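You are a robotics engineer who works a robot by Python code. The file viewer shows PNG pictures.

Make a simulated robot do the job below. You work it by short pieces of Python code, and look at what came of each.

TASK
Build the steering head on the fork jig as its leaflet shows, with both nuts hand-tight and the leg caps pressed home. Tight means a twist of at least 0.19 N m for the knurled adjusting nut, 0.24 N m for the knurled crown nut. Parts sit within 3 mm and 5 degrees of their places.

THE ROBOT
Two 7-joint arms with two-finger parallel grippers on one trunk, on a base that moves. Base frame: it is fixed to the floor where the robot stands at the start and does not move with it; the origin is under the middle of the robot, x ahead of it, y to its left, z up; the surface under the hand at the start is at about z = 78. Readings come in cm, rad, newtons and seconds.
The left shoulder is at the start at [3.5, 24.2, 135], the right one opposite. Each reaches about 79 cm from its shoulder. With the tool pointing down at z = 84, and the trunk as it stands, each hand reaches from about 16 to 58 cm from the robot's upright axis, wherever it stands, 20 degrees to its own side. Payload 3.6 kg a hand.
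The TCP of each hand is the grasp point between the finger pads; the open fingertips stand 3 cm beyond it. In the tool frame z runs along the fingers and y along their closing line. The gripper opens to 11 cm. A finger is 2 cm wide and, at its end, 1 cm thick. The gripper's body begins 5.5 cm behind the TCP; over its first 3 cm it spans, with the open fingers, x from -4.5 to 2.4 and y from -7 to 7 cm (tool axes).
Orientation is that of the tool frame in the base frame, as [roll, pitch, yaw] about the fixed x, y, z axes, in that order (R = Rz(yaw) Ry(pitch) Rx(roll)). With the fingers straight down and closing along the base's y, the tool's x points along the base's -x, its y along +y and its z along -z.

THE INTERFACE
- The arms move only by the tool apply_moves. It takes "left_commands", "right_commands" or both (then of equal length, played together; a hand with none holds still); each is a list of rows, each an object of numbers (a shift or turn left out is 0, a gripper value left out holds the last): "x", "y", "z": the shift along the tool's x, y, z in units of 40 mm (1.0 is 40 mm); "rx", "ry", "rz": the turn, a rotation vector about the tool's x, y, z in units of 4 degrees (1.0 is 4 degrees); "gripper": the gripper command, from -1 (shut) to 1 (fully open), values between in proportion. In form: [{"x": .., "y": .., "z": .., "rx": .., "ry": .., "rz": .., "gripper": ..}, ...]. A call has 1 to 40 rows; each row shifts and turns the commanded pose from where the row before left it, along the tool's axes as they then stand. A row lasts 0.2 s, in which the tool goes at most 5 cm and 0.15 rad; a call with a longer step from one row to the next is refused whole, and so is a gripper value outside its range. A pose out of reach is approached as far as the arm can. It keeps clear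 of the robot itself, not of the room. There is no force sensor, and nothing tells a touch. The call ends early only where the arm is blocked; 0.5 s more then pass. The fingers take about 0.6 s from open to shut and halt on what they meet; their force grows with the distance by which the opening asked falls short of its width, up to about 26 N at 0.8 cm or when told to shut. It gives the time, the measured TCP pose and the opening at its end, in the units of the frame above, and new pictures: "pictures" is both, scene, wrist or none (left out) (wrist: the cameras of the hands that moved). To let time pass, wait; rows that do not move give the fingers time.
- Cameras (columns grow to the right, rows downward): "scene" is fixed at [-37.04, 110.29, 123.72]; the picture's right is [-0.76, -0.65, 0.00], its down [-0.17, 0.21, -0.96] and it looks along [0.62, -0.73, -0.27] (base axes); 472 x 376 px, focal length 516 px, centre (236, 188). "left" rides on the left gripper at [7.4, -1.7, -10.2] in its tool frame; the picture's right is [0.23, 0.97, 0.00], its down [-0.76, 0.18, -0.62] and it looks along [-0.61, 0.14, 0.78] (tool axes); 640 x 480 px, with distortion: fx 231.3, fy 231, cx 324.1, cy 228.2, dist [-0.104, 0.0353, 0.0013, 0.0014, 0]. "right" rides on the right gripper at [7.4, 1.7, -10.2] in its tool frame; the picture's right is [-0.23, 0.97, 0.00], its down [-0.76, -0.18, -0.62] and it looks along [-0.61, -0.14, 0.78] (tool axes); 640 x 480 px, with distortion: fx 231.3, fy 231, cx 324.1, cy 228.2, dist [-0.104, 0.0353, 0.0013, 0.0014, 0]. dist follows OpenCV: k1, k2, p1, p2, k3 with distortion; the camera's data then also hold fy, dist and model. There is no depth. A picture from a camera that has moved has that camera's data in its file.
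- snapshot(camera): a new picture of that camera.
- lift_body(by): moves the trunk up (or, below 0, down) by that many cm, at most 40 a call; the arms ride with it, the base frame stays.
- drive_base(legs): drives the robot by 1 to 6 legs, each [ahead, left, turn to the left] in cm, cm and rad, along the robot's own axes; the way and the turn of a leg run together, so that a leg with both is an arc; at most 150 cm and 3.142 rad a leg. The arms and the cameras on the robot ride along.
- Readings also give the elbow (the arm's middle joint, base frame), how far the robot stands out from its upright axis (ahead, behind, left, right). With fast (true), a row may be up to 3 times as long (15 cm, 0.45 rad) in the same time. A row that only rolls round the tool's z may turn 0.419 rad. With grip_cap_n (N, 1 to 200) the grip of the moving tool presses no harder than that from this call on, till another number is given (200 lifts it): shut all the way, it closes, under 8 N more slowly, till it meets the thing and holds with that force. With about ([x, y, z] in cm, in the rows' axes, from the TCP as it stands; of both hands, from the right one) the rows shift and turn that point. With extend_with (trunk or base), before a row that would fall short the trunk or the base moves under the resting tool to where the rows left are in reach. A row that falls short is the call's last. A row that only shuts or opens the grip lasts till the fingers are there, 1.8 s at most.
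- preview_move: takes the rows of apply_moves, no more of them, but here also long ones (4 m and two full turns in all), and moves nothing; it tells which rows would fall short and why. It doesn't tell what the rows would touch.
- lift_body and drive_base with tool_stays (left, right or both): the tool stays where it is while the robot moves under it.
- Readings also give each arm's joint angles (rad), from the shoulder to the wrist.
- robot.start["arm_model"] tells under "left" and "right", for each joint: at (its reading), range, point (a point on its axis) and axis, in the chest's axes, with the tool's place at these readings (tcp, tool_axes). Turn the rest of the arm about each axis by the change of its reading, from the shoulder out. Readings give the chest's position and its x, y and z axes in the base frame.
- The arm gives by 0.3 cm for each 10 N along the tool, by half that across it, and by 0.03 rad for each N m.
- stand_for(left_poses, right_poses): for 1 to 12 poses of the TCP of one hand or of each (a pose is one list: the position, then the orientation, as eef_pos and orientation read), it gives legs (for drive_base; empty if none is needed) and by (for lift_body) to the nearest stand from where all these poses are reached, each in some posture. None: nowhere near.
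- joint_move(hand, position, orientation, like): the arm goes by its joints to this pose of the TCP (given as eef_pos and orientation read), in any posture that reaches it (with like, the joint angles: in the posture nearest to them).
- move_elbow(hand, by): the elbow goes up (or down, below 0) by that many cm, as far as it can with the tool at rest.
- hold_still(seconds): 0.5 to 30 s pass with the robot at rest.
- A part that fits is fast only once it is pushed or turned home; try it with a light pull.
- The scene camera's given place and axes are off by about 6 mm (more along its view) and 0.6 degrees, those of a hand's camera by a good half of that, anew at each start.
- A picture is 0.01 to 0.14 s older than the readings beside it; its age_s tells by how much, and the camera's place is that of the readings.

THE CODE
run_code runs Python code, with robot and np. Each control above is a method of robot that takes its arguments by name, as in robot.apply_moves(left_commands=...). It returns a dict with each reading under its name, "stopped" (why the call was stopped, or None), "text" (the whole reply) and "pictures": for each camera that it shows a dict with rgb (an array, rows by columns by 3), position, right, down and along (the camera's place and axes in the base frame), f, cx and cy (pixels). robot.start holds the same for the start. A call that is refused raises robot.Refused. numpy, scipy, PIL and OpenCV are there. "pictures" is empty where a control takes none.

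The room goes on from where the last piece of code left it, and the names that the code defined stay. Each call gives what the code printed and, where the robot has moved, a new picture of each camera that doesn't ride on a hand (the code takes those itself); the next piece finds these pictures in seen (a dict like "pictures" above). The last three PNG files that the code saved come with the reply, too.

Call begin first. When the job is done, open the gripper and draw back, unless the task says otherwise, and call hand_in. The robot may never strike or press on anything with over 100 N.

Request:
begin()

```text
The code runs in /workdir/runs/start0.
time_s: 0.0
left_eef_pos: [41.91, 34.43, 107.79]
left_orientation: [3.141, 0.0, -3.14]
left_gripper_width: 11.03
left_joint angles: [0.812, 1.021, -0.799, 1.861, 1.953, -2.138, 1.396]
left_elbow: [17.38, 49.47, 123.44]
right_eef_pos: [48.88, -3.01, 114.85]
right_orientation: [3.141, 0.0, 3.14]
right_gripper_width: 11.02
right_joint angles: [1.705, 0.211, -1.749, 1.379, -1.977, 1.724, -2.519]
right_elbow: [34.41, -27.64, 137.63]
trunk travel left (down, up): [-46.4, 29.9]
robot x, y, heading: [-0.02, -0.1, -0.0]
stands out: [54.6, 27.4, 57.4, 34.7]
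chest position: [1.56, 0.04, 134.99]
chest axes: [[0.9992, 0.0, -0.0411], [0.0, 1.0, -0.0002], [0.0411, 0.0002, 0.9992]]
at 0 s; pictures: scene
```

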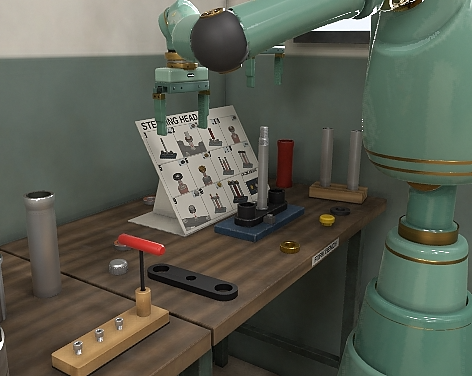

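```python
from PIL import Image
import cv2
print(robot.start.keys())
print(robot.start['text'] if 'text' in robot.start else '')
def snap(cam, name=None, scale=1):
    r = robot.snapshot(camera=cam)
    p = r['pictures'][cam]
    im = Image.fromarray(p['rgb'])
    if scale!=1: im = im.resize((int(im.width*scale), int(im.height*scale)), Image.LANCZOS)
    im.save((name or cam)+'.png')
    return p
pl = snap('left',scale=2); pr = snap('right',scale=2); ps = snap('scene',scale=3)
print({k:v for k,v in pl.items() if k!='rgb'})
print({k:v for k,v in ps.items() if k!='rgb'})
print(robot.start['arm_model'])
```

```text
dict_keys(['stopped', 'text', 'time_s', 'left_eef_pos', 'left_orientation', 'left_gripper_width', 'left_joint angles', 'left_elbow', 'right_eef_pos', 'right_orientation', 'right_gripper_width', 'right_joint angles', 'right_elbow', 'trunk travel left (down, up)', 'robot x, y, heading', 'stands out', 'chest position', 'chest axes', 'pictures', 'arm_model'])
time_s: 0.0
left_eef_pos: [41.91, 34.43, 107.79]
left_orientation: [3.141, 0.0, -3.14]
left_gripper_width: 11.03
left_joint angles: [0.812, 1.021, -0.799, 1.861, 1.953, -2.138, 1.396]
left_elbow: [17.38, 49.47, 123.44]
right_eef_pos: [48.88, -3.01, 114.85]
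right_orientation: [3.141, 0.0, 3.14]
right_gripper_width: 11.02
right_joint angles: [1.705, 0.211, -1.749, 1.379, -1.977, 1.724, -2.519]
right_elbow: [34.41, -27.64, 137.63]
trunk travel left (down, up): [-46.4, 29.9]
robot x, y, heading: [-0.02, -0.1, -0.0]
stands out: [54.6, 27.4, 57.4, 34.7]
chest position: [1.56, 0.04, 134.99]
chest axes: [[0.9992, 0.0, -0.0411], [0.0, 1.0, -0.0002], [0.0411, 0.0002, 0.9992]]
{'position': array([ 34.72,  32.69, 118.08]), 'right': array([-2.280e-01,  9.737e-01,  1.000e-04]), 'down': array([0.7624, 0.1784, 0.622 ]), 'along': array([ 0.6056,  0.1419, -0.783 ]), 'f': 231.3, 'cx': 324.1, 'cy': 228.2, 'fy': 231.0, 'dist': array([-0.104 ,  0.0353,  0.0013,  0.0014,  0.    ]), 'model': 'radial', 'age_s': 0.1}
{'position': array([-37.04, 110.29, 123.72]), 'right': array([-0.7629, -0.6465,  0.    ]), 'down': array([-0.1746,  0.206 , -0.9629]), 'along': array([ 0.6225, -0.7346, -0.27  ]), 'f': 516.5, 'cx': 236.0, 'cy': 188.0, 'age_s': 0.106}
{'left': {'at': [0.8121, 1.02032, -0.79936, 1.86052, 1.95285, -2.13873, 1.39679], 'range': [[-1.15192, 2.96706], [-0.40143, 2.56563], [-2.56563, 2.56563], [0.03491, 2.51327], [-2.86234, 2.86234], [-2.86234, 2.86234], [-3.00197, 3.00197]], 'point': [[1.94, 17.35, 0.03], [1.94, 24.15, 0.03], [5.49, 32.13, -3.34], [16.48, 49.65, -10.94], [25.46, 46.16, -10.17], [40.66, 34.36, -6.54], [40.88, 34.36, -12.04]], 'axis': [[0.0, -1.0, -0.0002], [0.6877, -0.0001, 0.726], [-0.3797, -0.8523, 0.3596], [-0.0616, -0.3645, -0.9291], [-0.7761, 0.6029, -0.185], [-0.8725, -0.151, 0.4646], [-0.0411, -0.0003, 0.9992]], 'slides': [False, False, False, False, False, False, False], 'tcp': [41.44, 34.36, -25.53], 'tool_axes': [[-0.9992, -0.0011, -0.0411], [-0.0011, 1.0, 0.0003], [0.0411, 0.0003, -0.9992]]}, 'right': {'at': [1.70606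, 0.21171, -1.74812, 1.37898, -1.97711, 1.72421, -2.51938], 'range': [[-1.15192, 2.96706], [-0.40143, 2.56563], [-2.56563, 2.56563], [0.03491, 2.51327], [-2.86234, 2.86234], [-2.86234, 2.86234], [-3.00197, 3.00197]], 'point': [[1.94, -17.39, 0.02], [1.94, -24.19, 0.02], [11.0, -26.16, 1.26], [32.83, -27.94, 3.72], [39.25, -20.74, 3.08], [47.26, -3.03, 0.76], [47.49, -3.02, -4.74]], 'axis': [[0.0, -1.0, -0.0002], [0.1353, 0.0002, -0.9908], [0.9687, -0.2101, 0.1322], [-0.0964, 0.1724, 0.9803], [0.4093, 0.9046, -0.1188], [-0.484, 0.7035, -0.5204], [0.041, 0.0001, -0.9992]], 'slides': [False, False, False, False, False, False, False], 'tcp': [48.04, -3.02, -18.23], 'tool_axes': [[-0.9992, -0.0003, -0.041], [-0.0003, 1.0, 0.0001], [0.041, 0.0001, -0.9992]]}}
at 0 s; pictures: left.png, right.png, scene.png
```

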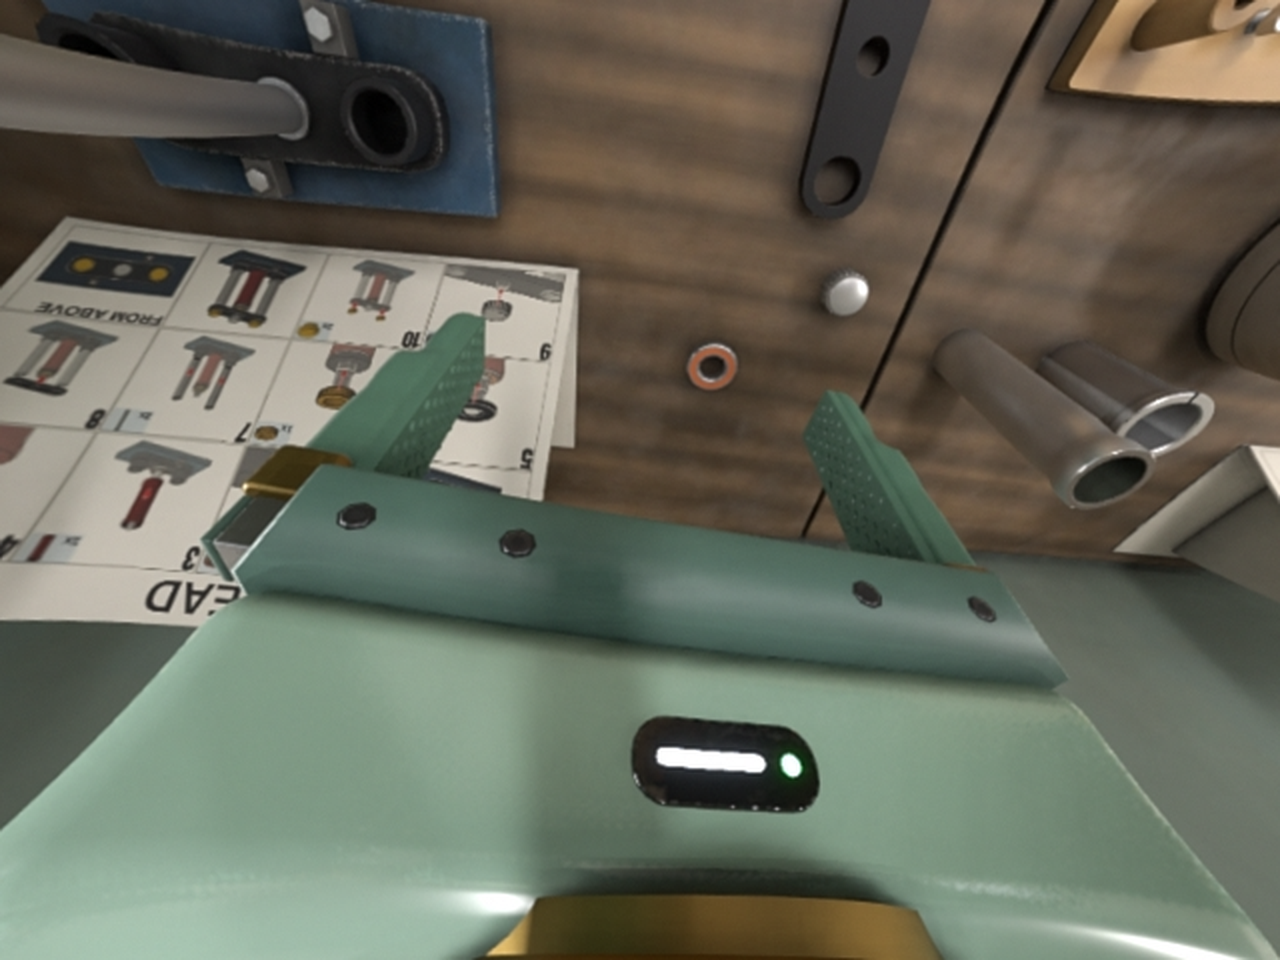

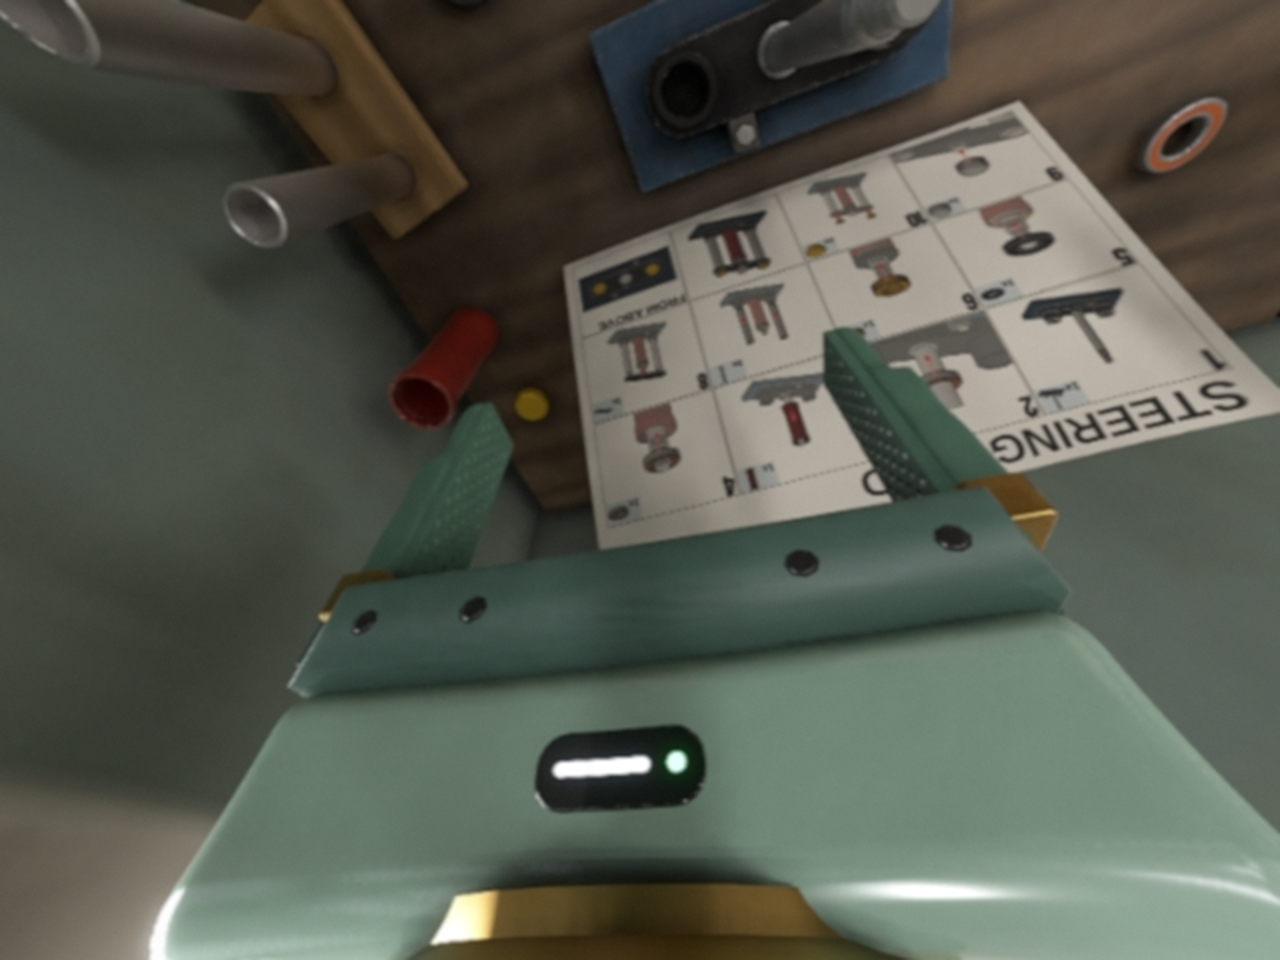

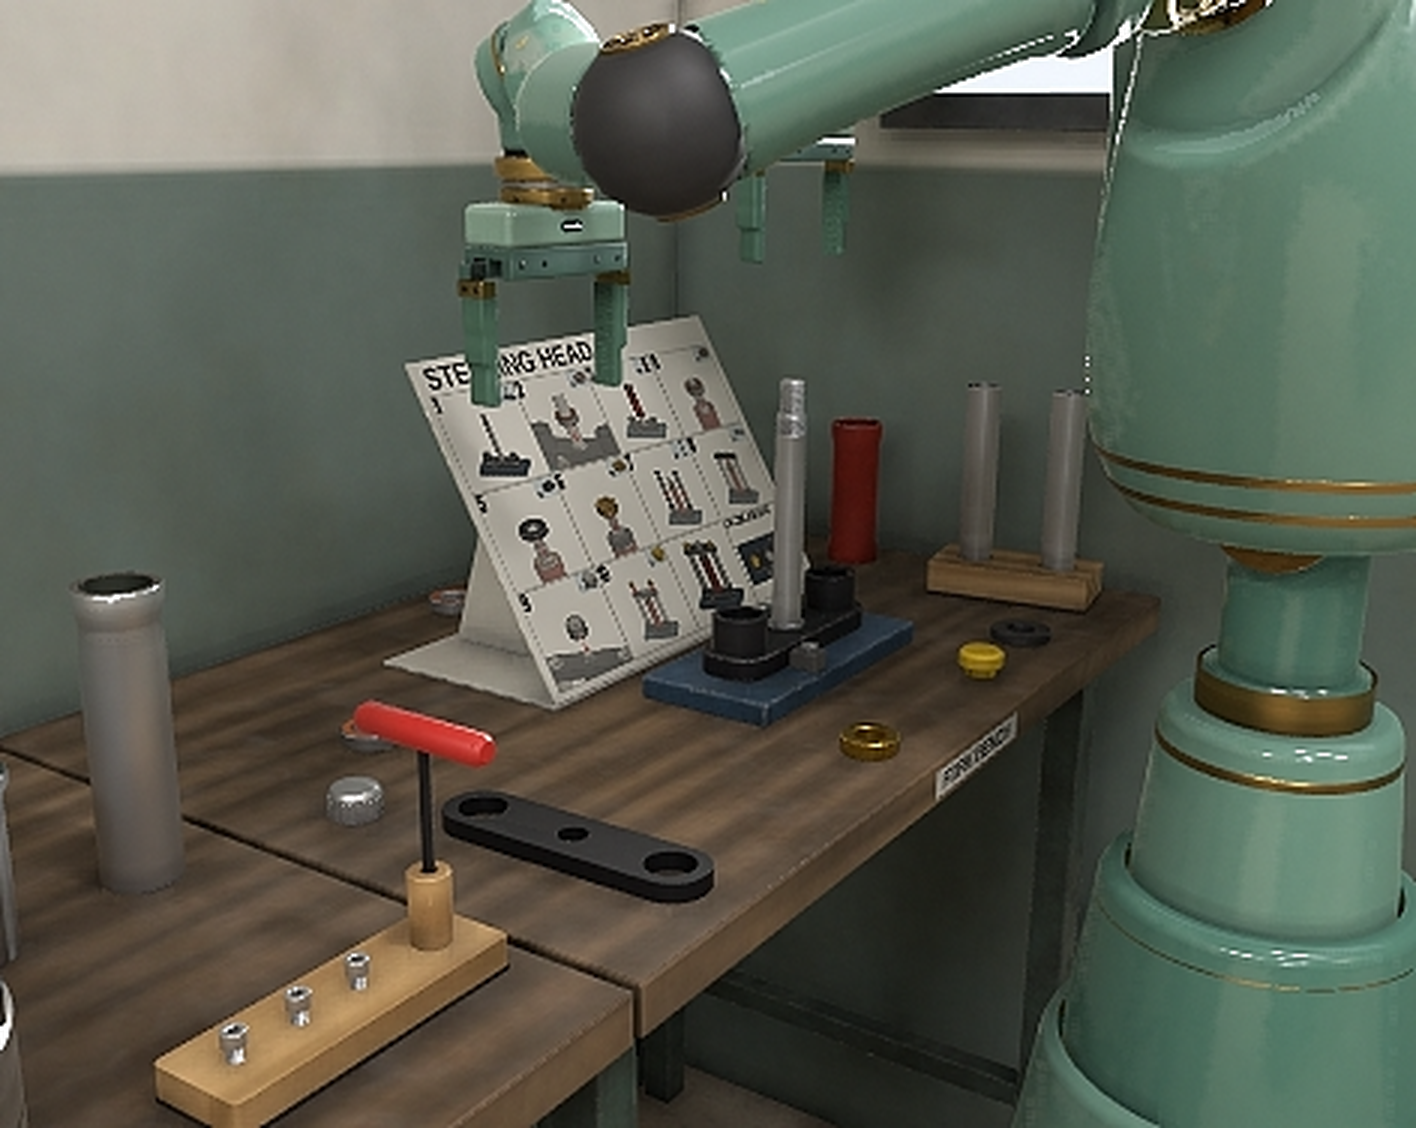

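```python
from scipy.spatial.transform import Rotation as Rot
import pickle, time
np.set_printoptions(precision=3, suppress=True, linewidth=160)
S = {'r': robot.start}
def upd(r):
    S['r']=r
    if r.get('stopped'): print('STOPPED:', r['stopped'])
    return r
def Rof(o): return Rot.from_euler('xyz', o).as_matrix()
def pose(h, r=None):
    r = r or S['r']
    return np.array(r[h+'_eef_pos'],float), Rof(r[h+'_orientation'])
def ray(p, u, v):
    u=np.atleast_1d(u).astype(float); v=np.atleast_1d(v).astype(float)
    if 'dist' in p:
        K=np.array([[p['f'],0,p['cx']],[0,p['fy'],p['cy']],[0,0,1]])
        n=cv2.undistortPointsIter(np.stack([u,v],-1).reshape(-1,1,2),K,np.array(p['dist']),None,None,(3,100,1e-9)).reshape(-1,2)
    else:
        n=np.stack([(u-p['cx'])/p['f'],(v-p['cy'])/p['f']],-1)
    d=n[:,:1]*p['right']+n[:,1:]*p['down']+p['along']
    d/=np.linalg.norm(d,axis=1,keepdims=True)
    return d[0] if len(d)==1 else d
def onz(p,u,v,z):
    d=ray(p,u,v); t=(z-p['position'][2])/d[...,2]
    return p['position']+d*np.asarray(t)[...,None]
def proj(p,X):
    X=np.asarray(X,float)-p['position']
    z=X@p['along']; x=X@p['right']/z; y=X@p['down']/z
    if 'dist' in p:
        k1,k2,p1,p2,k3=p['dist']; r2=x*x+y*y; f=1+k1*r2+k2*r2*r2+k3*r2**3
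        xd=x*f+2*p1*x*y+p2*(r2+2*x*x); yd=y*f+p1*(r2+2*y*y)+2*p2*x*y
        u=p['f']*xd+p['cx']; v=p['fy']*yd+p['cy']
    else:
        u=p['f']*x+p['cx']; v=p['f']*y+p['cy']
    u=np.where(z>0,u,-1e4); v=np.where(z>0,v,-1e4)
    return np.stack([u,v],-1)
def tri(obs):
    A=np.zeros((3,3)); b=np.zeros(3)
    for p,u,v in obs:
        d=ray(p,u,v); M=np.eye(3)-np.outer(d,d); A+=M; b+=M@p['position']
    X=np.linalg.solve(A,b)
    return X,[np.round(proj(p,X)-[u,v],1).tolist() for p,u,v in obs]
def ortho(p,z,xr,yr,ppc=12,grid=5,name=None):
    # picture up = +x, picture left = +y
    xs=np.arange(xr[1],xr[0],-1/ppc); ys=np.arange(yr[1],yr[0],-1/ppc)
    X,Y=np.meshgrid(xs,ys,indexing='ij')
    uv=proj(p,np.stack([X,Y,np.full_like(X,z)],-1)).astype(np.float32)
    im=cv2.remap(p['rgb'],uv[...,0],uv[...,1],cv2.INTER_CUBIC)
    if grid:
        for x in np.arange(np.ceil(xr[0]/grid)*grid,xr[1],grid):
            r=int(round((xr[1]-x)*ppc)); cv2.line(im,(0,r),(12,r),(0,255,255),1); cv2.putText(im,'%g'%x,(14,r+4),0,0.4,(0,255,255),1)
            for y in np.arange(np.ceil(yr[0]/grid)*grid,yr[1],grid):
                c=int(round((yr[1]-y)*ppc)); cv2.drawMarker(im,(c,r),(0,255,255),0,5,1)
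        for y in np.arange(np.ceil(yr[0]/grid)*grid,yr[1],grid):
            c=int(round((yr[1]-y)*ppc)); cv2.putText(im,'%g'%y,(c-8,12),0,0.4,(0,255,255),1)
    if name: Image.fromarray(im).save(name+'.png')
    return im
print('bearing', tri([(pl,713/2,367/2),(pr,1186/2,135/2),(ps,368/3,733/3)]))
print('jig corner', tri([(pl,497/2,217/2),(pr,947/2,78/2),(ps,645/3,680/3)]))
print('stem top', tri([(pr,915/2,8/2),(ps,792/3,381/3)]))
print('red top', tri([(pr,422/2,398/2),(ps,857/3,423/3)]))
print('leg top', tri([(pr,256/2,214/2),(ps,983/3,385/3)]))
print('leaflet BL', tri([(pl,578/2,269/2),(pr,1019/2,101/2),(ps,555/3,705/3)]))
print('leaflet BR', tri([(pl,68/2,218/2),(pr,564/2,267/2)]))
print('leaflet TR', tri([(pr,599/2,548/2),(ps,697/3,317/3)]))
for n,(u,v) in dict(brass=(870,740),ycap=(981,655),black=(1020,630),crownnut=(355,795),plateA=(480,805),plateB=(672,862),bearing2=(447,598),greytube=(140,880)).items():
    print(n,onz(ps,u/3,v/3,79))
ortho(pl,78,(15,80),(-20,75),name='o1');ortho(pr,78,(15,90),(-50,45),name='o2');ortho(ps,78,(15,90),(-50,75),ppc=10,name='o3');
```

```text
bearing (array([53.258, 43.104, 79.293]), [[-0.8, 1.3], [3.6, -0.4], [1.5, 1.5]])
jig corner (array([44.201, 22.491, 80.011]), [[-3.1, 0.9], [2.7, -1.9], [-0.2, 1.3]])
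stem top (array([ 40.424,   8.294, 103.659]), [[-1.1, -1.7], [-0.5, -0.1]])
red top (array([ 55.644, -23.492,  93.802]), [[0.0, 0.0], [0.0, -0.0]])
leg top (array([ 40.391, -22.708,  99.453]), [[-1.8, -0.8], [-0.5, 0.2]])
leaflet BL (array([47.291, 29.284, 78.984]), [[-2.0, 1.8], [3.5, -1.0], [1.2, 1.6]])
leaflet BR (array([ 52.361, -12.724,  77.679]), [[0.7, 1.0], [-0.3, -0.6]])
leaflet TR (array([ 65.131,  -9.777, 104.945]), [[4.3, 5.3], [2.6, 1.7]])
brass [24.6   18.486 79.   ]
ycap [28.398 -4.253 79.   ]
black [ 29.311 -12.793  79.   ]
crownnut [46.255 50.1   79.   ]
plateA [38.345 45.577 79.   ]
plateB [22.56  43.487 79.   ]
bearing2 [77.733 14.871 79.   ]
greytube [46.053 66.603 79.   ]
at 0 s; pictures: o1.png, o2.png, o3.png
```

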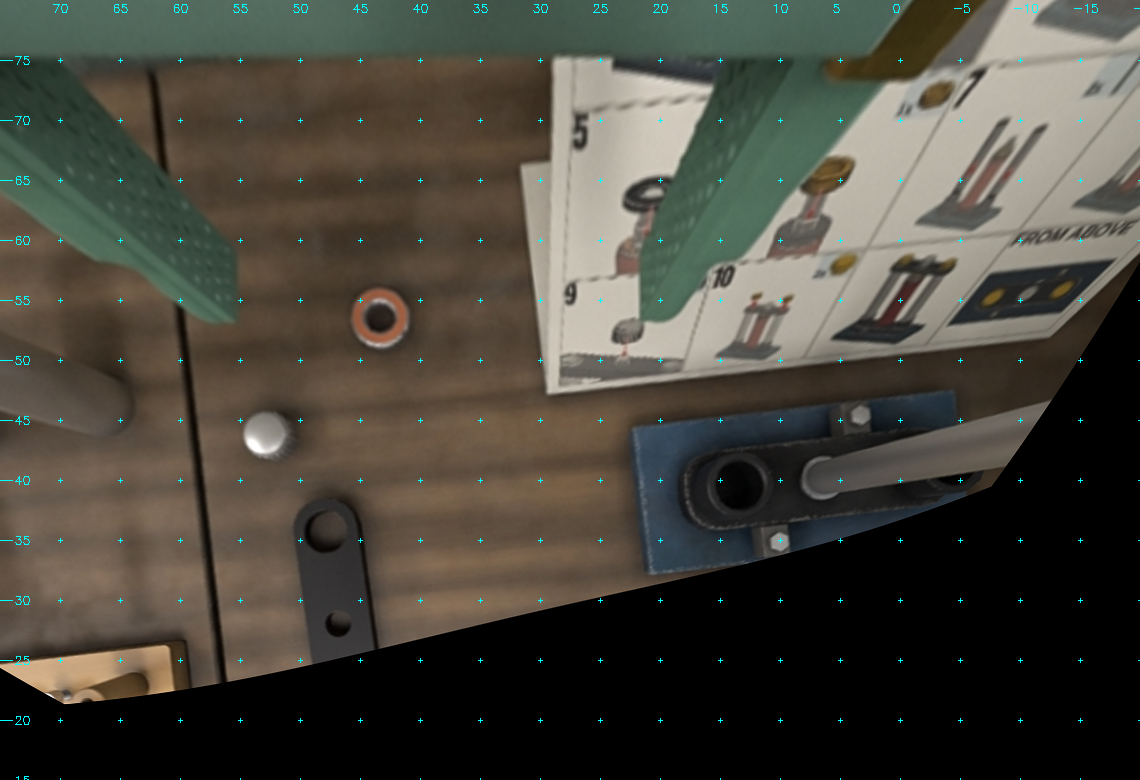

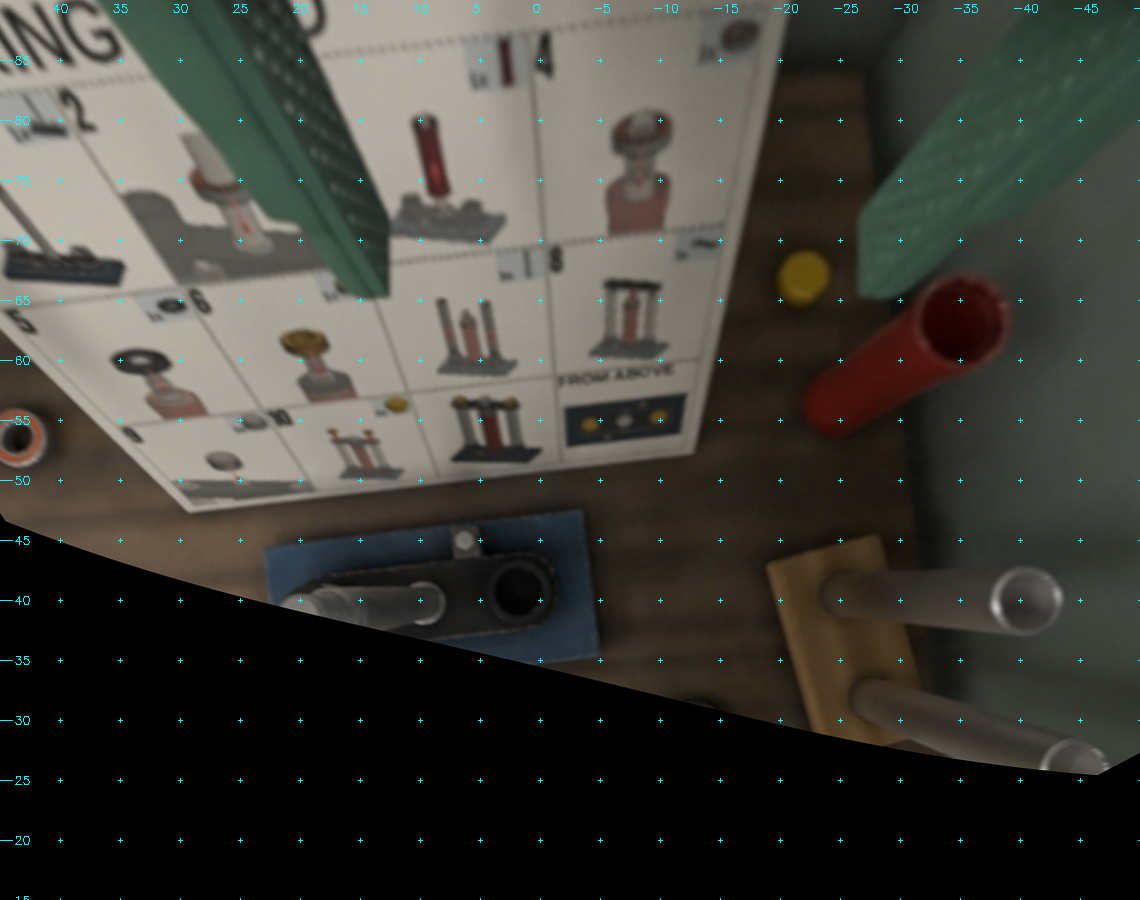

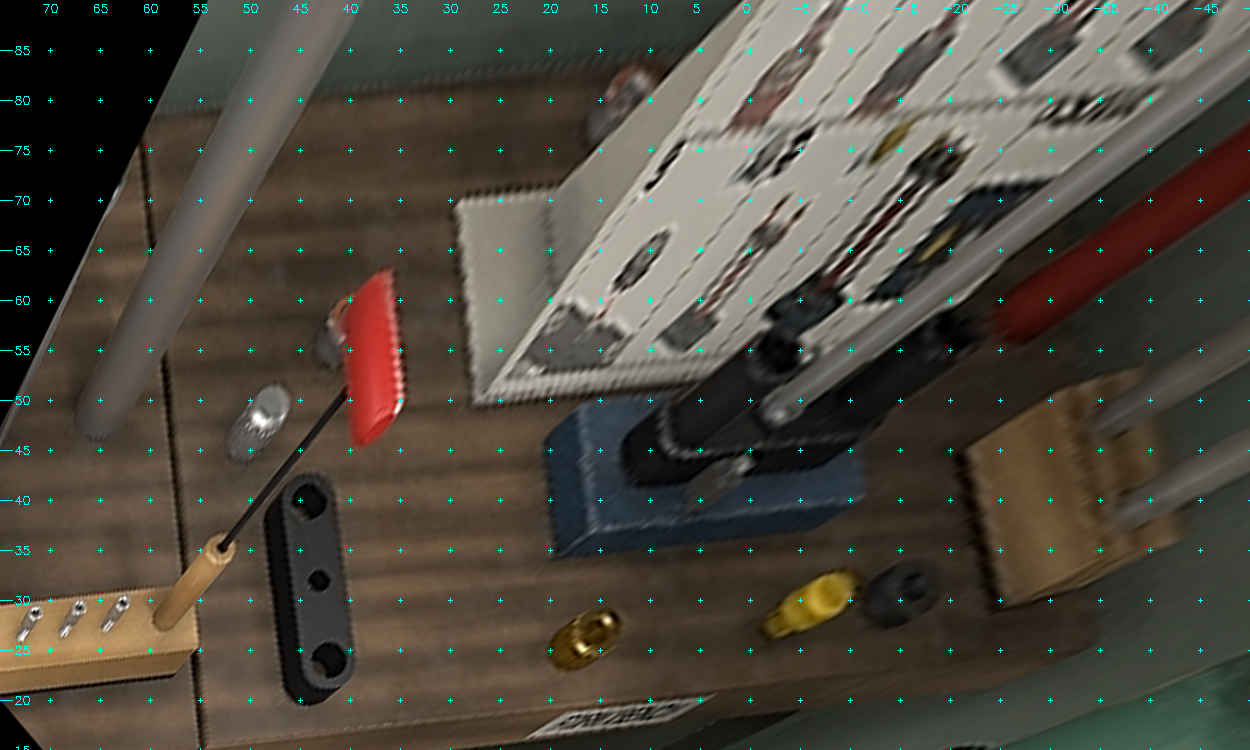

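```python
from scipy.spatial.transform import Slerp
CAM={'left':np.array([7.4,-1.7,-10.2]),'right':np.array([7.4,1.7,-10.2])}
def Rz(a): return Rot.from_euler('z',a,degrees=True).as_matrix()
def Ry(a): return Rot.from_euler('y',a,degrees=True).as_matrix()
def Rx(a): return Rot.from_euler('x',a,degrees=True).as_matrix()
R0=np.diag([-1.,1,-1])
def RD(yaw=0,pitch=0,roll=0):
    # yaw about base z; pitch>0 tips the fingers forward (away from the camera side); 
    return Rz(yaw)@Ry(-pitch)@Rx(roll)@R0
def eul(R): return Rot.from_matrix(R).as_euler('xyz').tolist()
def rows_between(p0,R_0,p1,R_1,step=3.0,astep=7.0,n=None):
    rv=Rot.from_matrix(R_0.T@R_1).as_rotvec()
    if n is None: n=max(1,int(np.ceil(max(np.linalg.norm(p1-p0)/step,np.degrees(np.linalg.norm(rv))/astep))))
    rows=[];Rc=R_0.copy();dR=Rot.from_rotvec(rv/n).as_matrix()
    for i in range(n):
        s=Rc.T@(p1-p0)/n/4; w=np.degrees(rv/n)/4
        rows.append(dict(x=float(s[0]),y=float(s[1]),z=float(s[2]),rx=float(w[0]),ry=float(w[1]),rz=float(w[2])))
        Rc=Rc@dR
    return rows
def st(h=None):
    r=S['r']
    for k in ([h] if h else ['left','right']):
        p,R=pose(k)
        print(k,'p',p,'z',R[:,2],'y',R[:,1],'w',r[k+'_gripper_width'],'elb',r[k+'_elbow'],'q',r[k+'_joint angles'])
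    if not h: print('base',r['robot x, y, heading'],'chest',r['chest position'],'out',r['stands out'],'t',r['time_s'])
def prev(h,wps):
    p,R=pose(h); rows=[]
    for p1,R1 in wps:
        p1=np.array(p1,float); rows+=rows_between(p,R,p1,R1,step=8,astep=20); p,R=p1,R1
    r=robot.preview_move(**{h+'_commands':rows}); print(r['text']); return r
def play(h,rows,**kw):
    for i in range(0,len(rows),40):
        r=upd(robot.apply_moves(**{h+'_commands':rows[i:i+40]},**kw))
        if r['stopped']: break
    return r
def go(h,p1=None,R1=None,step=3.0,astep=7.0,quiet=False,**kw):
    p,R=pose(h)
    p1=p if p1 is None else np.array(p1,float); R1=R if R1 is None else R1
    r=play(h,rows_between(p,R,p1,R1,step,astep),**kw)
    p,R=pose(h)
    if not quiet: print(h,'at',p,'err',p-p1,'aerr',np.degrees(Rot.from_matrix(R@R1.T).as_rotvec()).round(2),'elb',r[h+'_elbow'],'w',r[h+'_gripper_width'])
    return r
prev('left',[((46,30,112),RD(7,30)),((51,22,108),RD(7,30))])
prev('right',[((38,-12,120),RD(0,0))])
```

```text
every row is in reach
every row is in reach
at 0 s; pictures: scene
```

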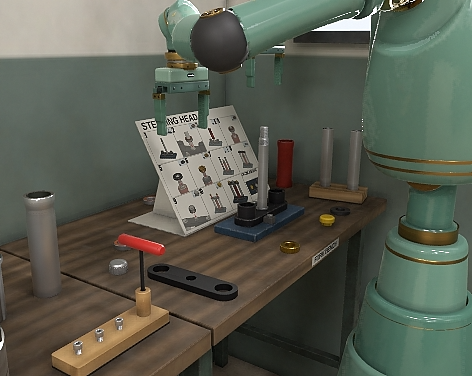

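```python
PICS={}
go('left',(46,30,112),RD(7,30)); PICS['a1']=snap('left','a1',2)
go('left',(51,24,108),RD(7,30)); PICS['a2']=snap('left','a2',2)
st()
```

```text
left at [ 46.09  30.   112.1 ] err [0.09 0.   0.1 ] aerr [ 0.12  0.11 -0.02] elb [17.08, 48.84, 121.68] w 11.03
left at [ 51.03  23.69 108.  ] err [ 0.03 -0.31  0.  ] aerr [-0.2   0.18 -0.14] elb [22.06, 42.61, 117.48] w 11.03
left p [ 51.03  23.69 108.  ] z [ 0.494  0.057 -0.868] y [-0.12   0.993 -0.003] w 11.03 elb [22.06, 42.61, 117.48] q [0.778, 0.709, -0.827, 1.913, 1.203, -1.897, 1.559]
right p [ 48.93  -3.03 114.94] z [-0.002  0.001 -1.   ] y [0.002 1.    0.001] w 11.02 elb [34.41, -27.64, 137.63] q [1.707, 0.211, -1.749, 1.377, -1.976, 1.724, -2.522]
base [-0.02, -0.1, -0.0] chest [1.6, 0.01, 134.99] out [54.7, 27.4, 50.5, 34.7] t 2.6
at 3 s; pictures: scene, a1.png, a2.png
```

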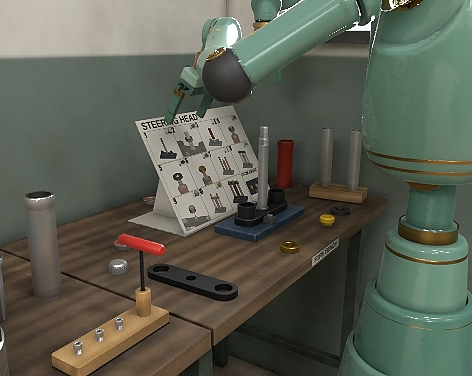

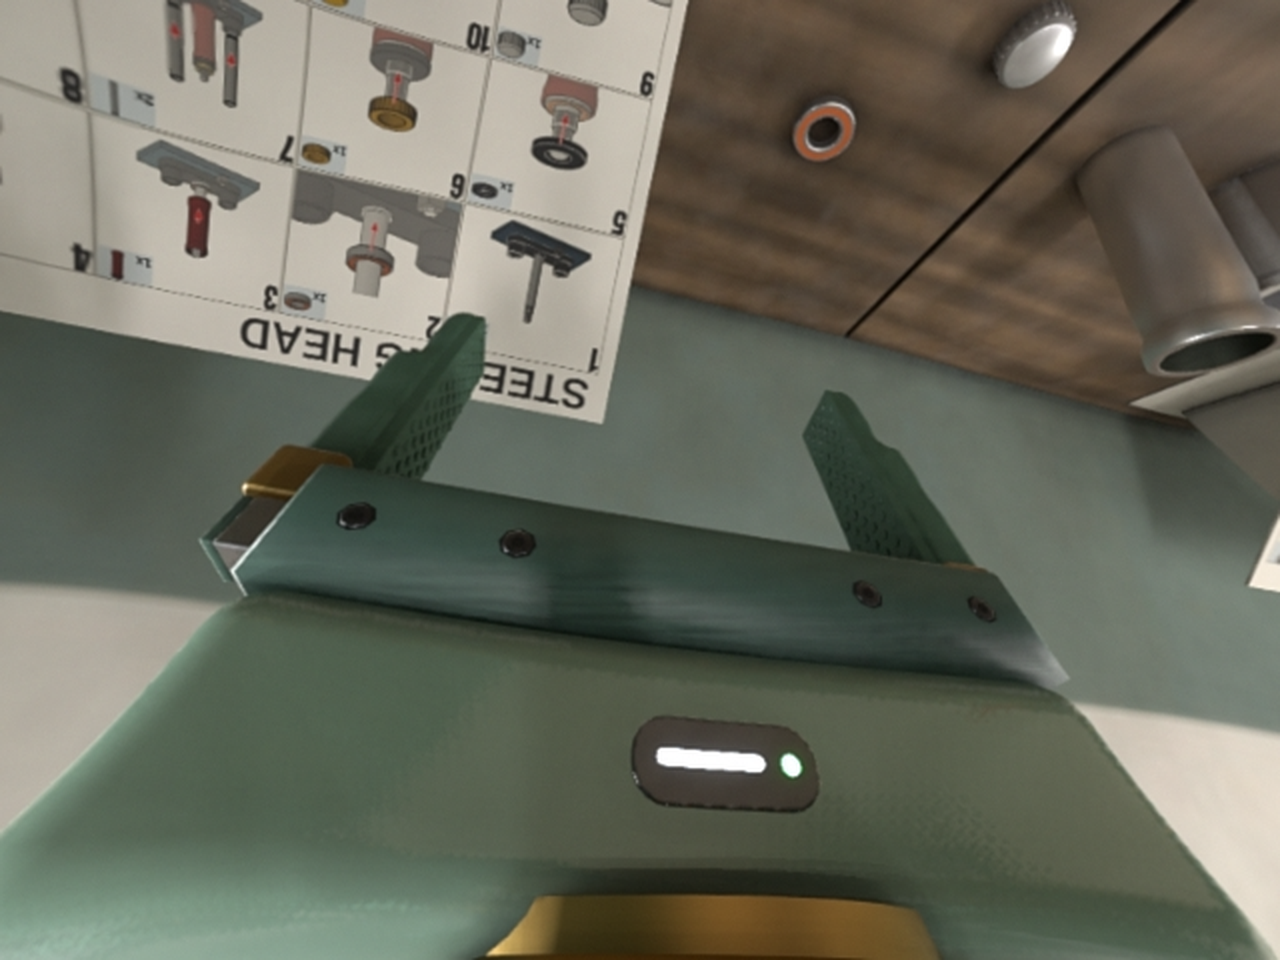

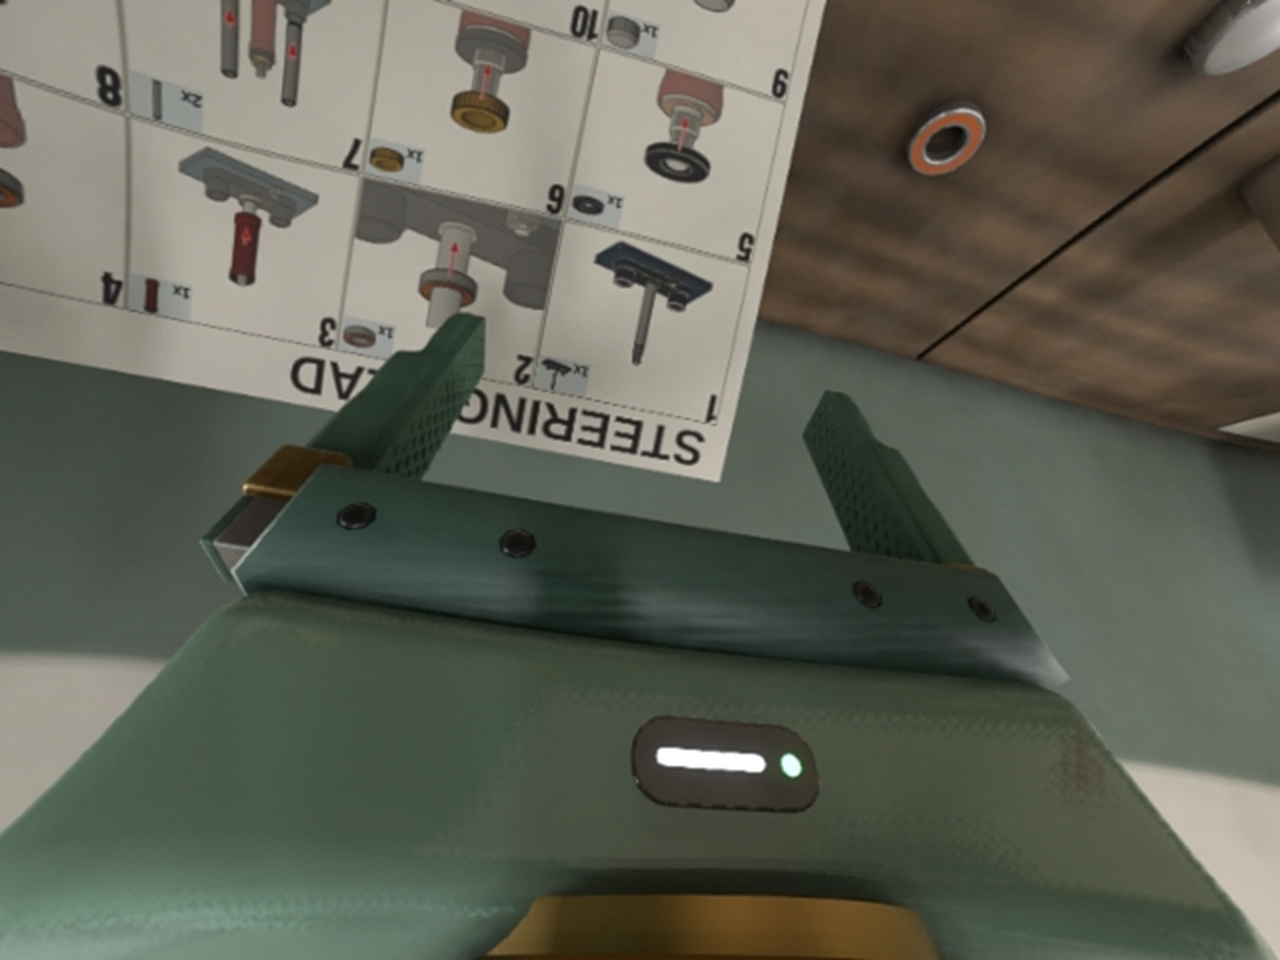

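```python
TL,e=tri([(PICS['a1'],603/2,423/2),(PICS['a2'],721/2,482/2),(ps,406/3,363/3)]);print(TL,e)
print(tri([(pl,713/2,367/2),(PICS['a1'],825/2,130/2),(PICS['a2'],947/2,139/2)]))
BL=np.array([47.3,29.3,78.5]); U=np.array([5.,-42,0]);U/=np.linalg.norm(U); V=TL-BL; V-=U*(V@U); H=np.linalg.norm(V); V/=H; print(U,V,H)
def leaf(p,ur=(-1,44),vr=(-1,32),ppc=30,name=None):
    a=np.arange(ur[0],ur[1],1/ppc); b=np.arange(vr[1],vr[0],-1/ppc)
    B,A=np.meshgrid(b,a,indexing='ij')
    uv=proj(p,BL+A[...,None]*U+B[...,None]*V).astype(np.float32)
    im=cv2.remap(p['rgb'],uv[...,0],uv[...,1],cv2.INTER_LANCZOS4)
    if name: Image.fromarray(im).save(name+'.png')
    return im
leaf(PICS['a2'],name='l1'); leaf(pr,name='l2'); leaf(pl,name='l3');
```

```text
[ 61.605  31.037 104.957] [[-1.0, 2.5], [0.9, 3.9], [1.2, 2.9]]
(array([53.447, 43.49 , 77.99 ]), [[0.0, -0.6], [-0.1, 0.1], [-0.3, 0.8]])
[ 0.118 -0.993  0.   ] [0.475 0.057 0.878] 30.126637840739853
at 3 s; pictures: l1.png, l2.png, l3.png
```

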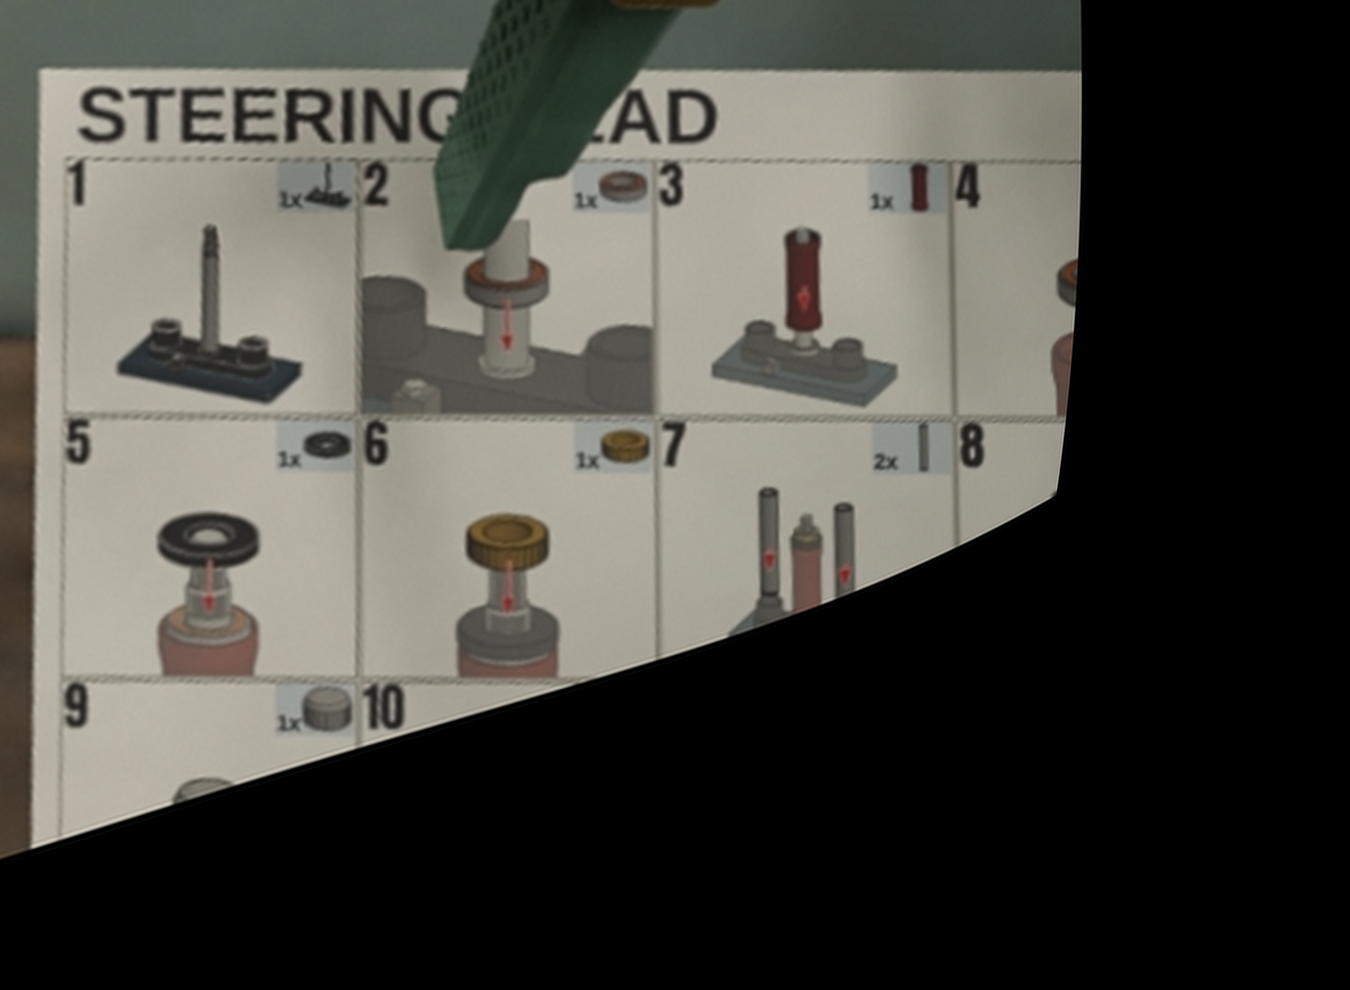

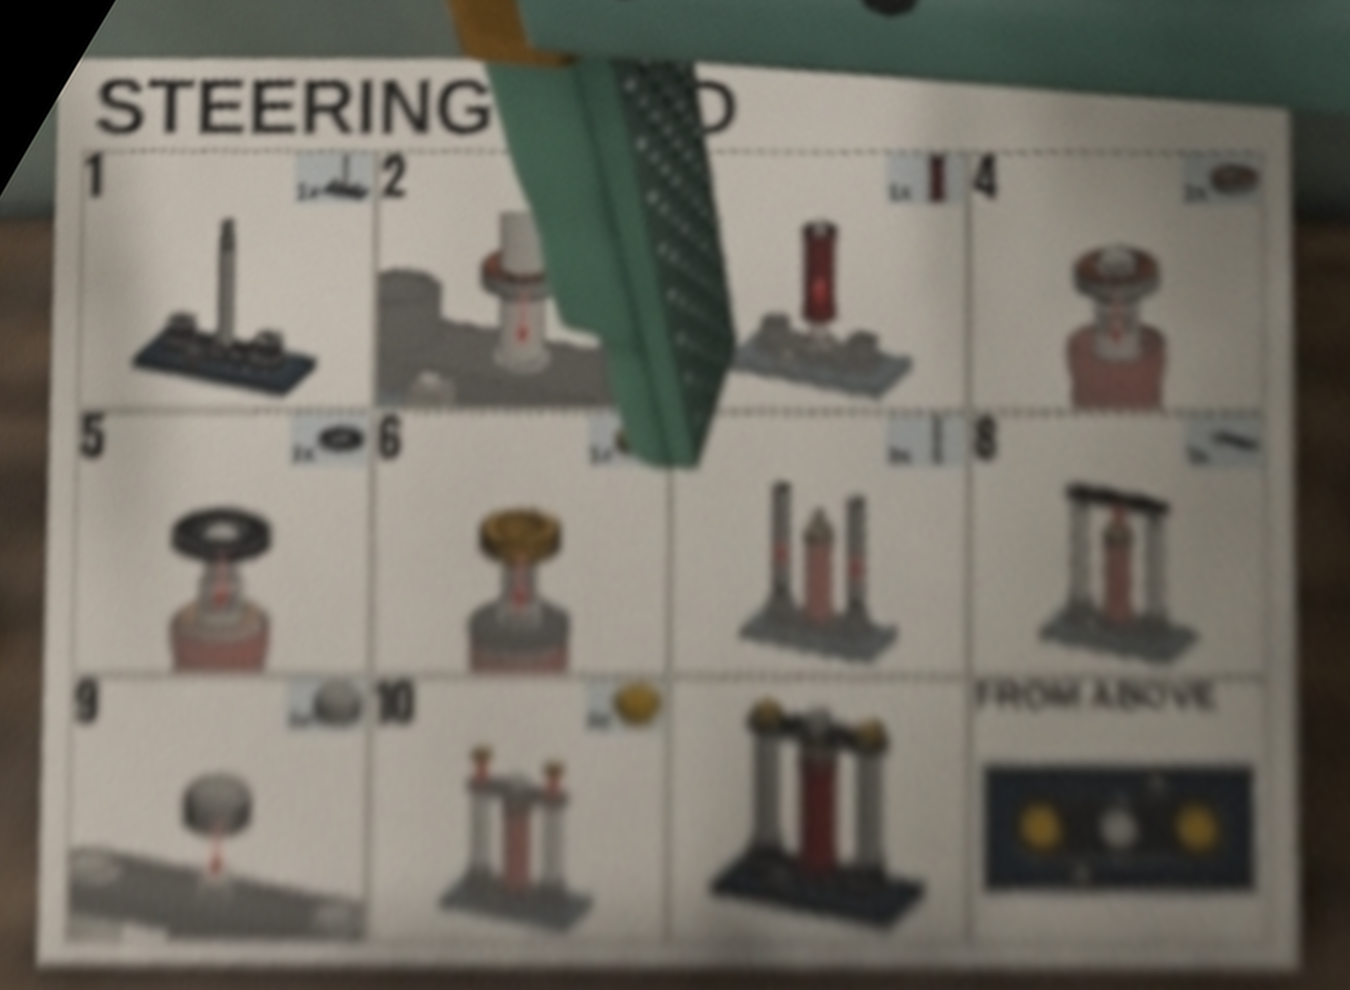

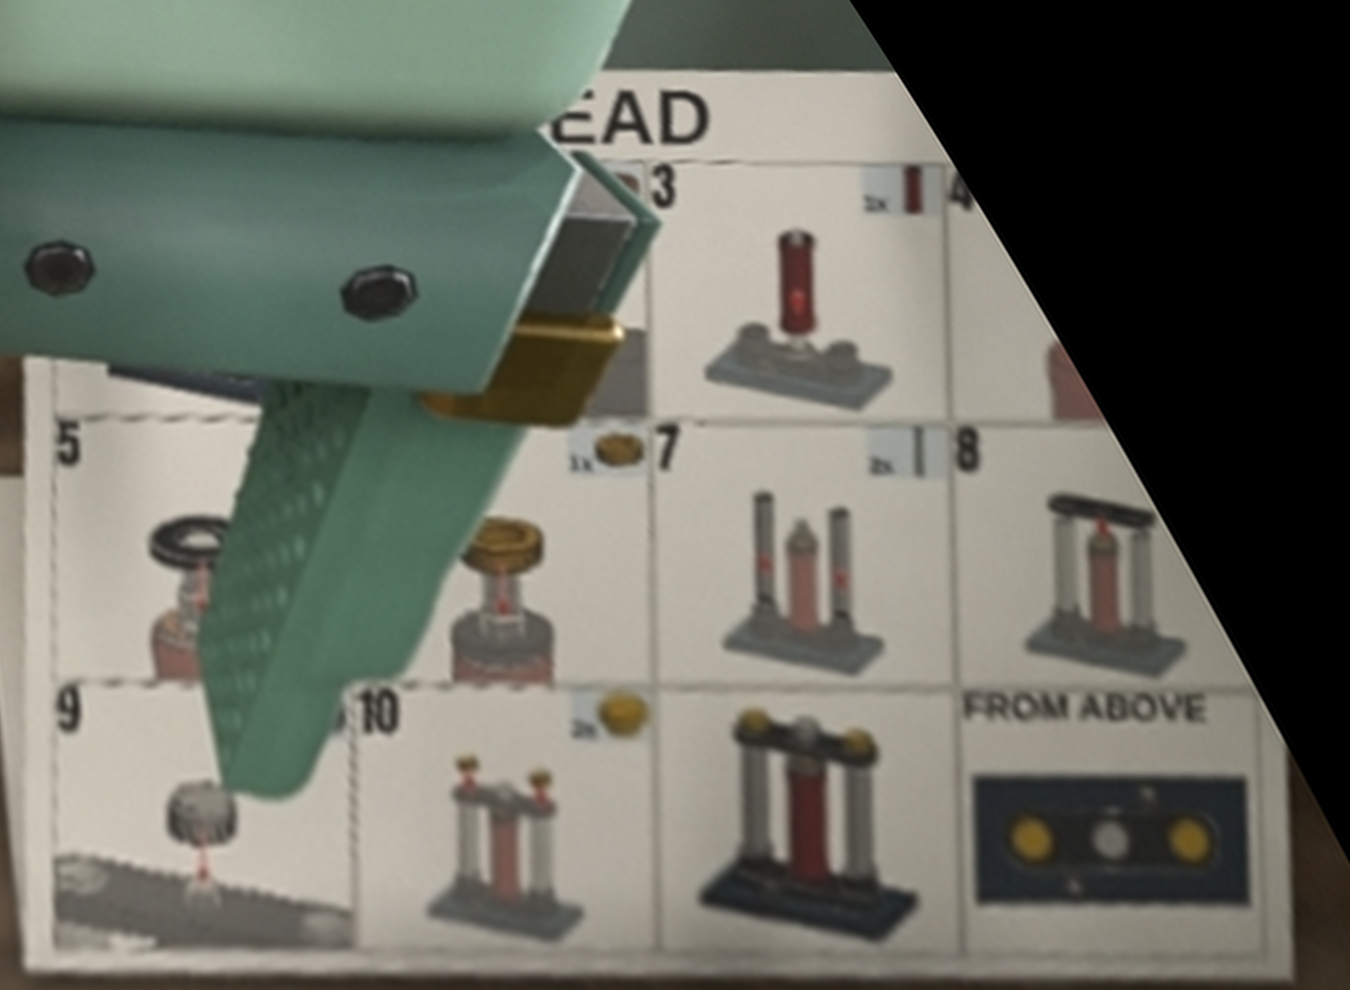

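```python
def tri2(obs):
    A=np.zeros((2,2)); b=np.zeros(2)
    for p,u,v in obs:
        d=ray(p,u,v)[:2]; d/=np.linalg.norm(d); M=np.eye(2)-np.outer(d,d); A+=M; b+=M@p['position'][:2]
    return np.linalg.solve(A,b)
print('corner',tri2([(ps,677/3,200/3),(pr,533/2,535/2)]))
print('table far right corner',onz(pr,543/2,510/2,77.2), onz(pr,300/2,185/2,77.2), onz(ps,1160/3,600/3,77.2))
prev('left',[((55,30,120),RD(7,20)),((66,30,120),RD(-20,10))])
```

```text
corner [ 84.981 -28.14 ]
table far right corner [ 84.892 -27.469  77.2  ] [ 38.774 -34.86   77.2  ] [ 25.953 -35.84   77.2  ]
every row is in reach
at 3 s; pictures: scene
```

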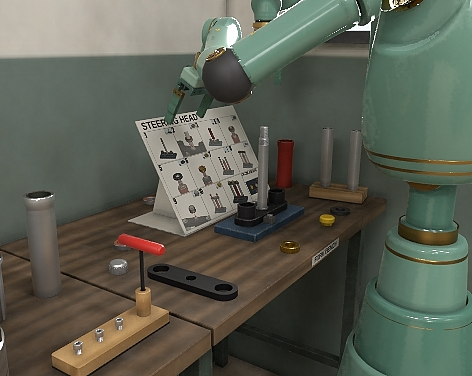

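```python
go('left',(55,32,120),RD(7,15)); PICS['a3']=snap('left','a3',2)
go('left',(67,34,120),RD(-25,0)); PICS['a4']=snap('left','a4',2)
st()
```

```text
left at [ 54.96  32.14 119.84] err [-0.04  0.14 -0.16] aerr [ 0.11 -0.17  0.16] elb [26.36, 43.72, 126.5] w 11.03
left at [ 64.08  33.66 120.09] err [-2.92 -0.34  0.09] aerr [-0.59 -3.34  7.45] elb [34.52, 29.03, 137.58] w 11.03
left p [ 64.08  33.66 120.09] z [ 0.059 -0.006 -0.998] y [0.301 0.954 0.012] w 11.03 elb [34.52, 29.03, 137.58] q [1.623, 0.218, -0.757, 0.173, 1.45, -2.023, 0.269]
right p [ 48.89  -3.01 114.96] z [-0.002  0.001 -1.   ] y [0.002 1.    0.001] w 11.02 elb [34.55, -28.04, 137.35] q [1.71, 0.211, -1.747, 1.379, -1.974, 1.728, -2.522]
base [-0.02, -0.1, -0.0] chest [1.51, -0.02, 134.83] out [68.5, 27.4, 40.8, 34.7] t 5.7
at 6 s; pictures: scene, a3.png, a4.png
```

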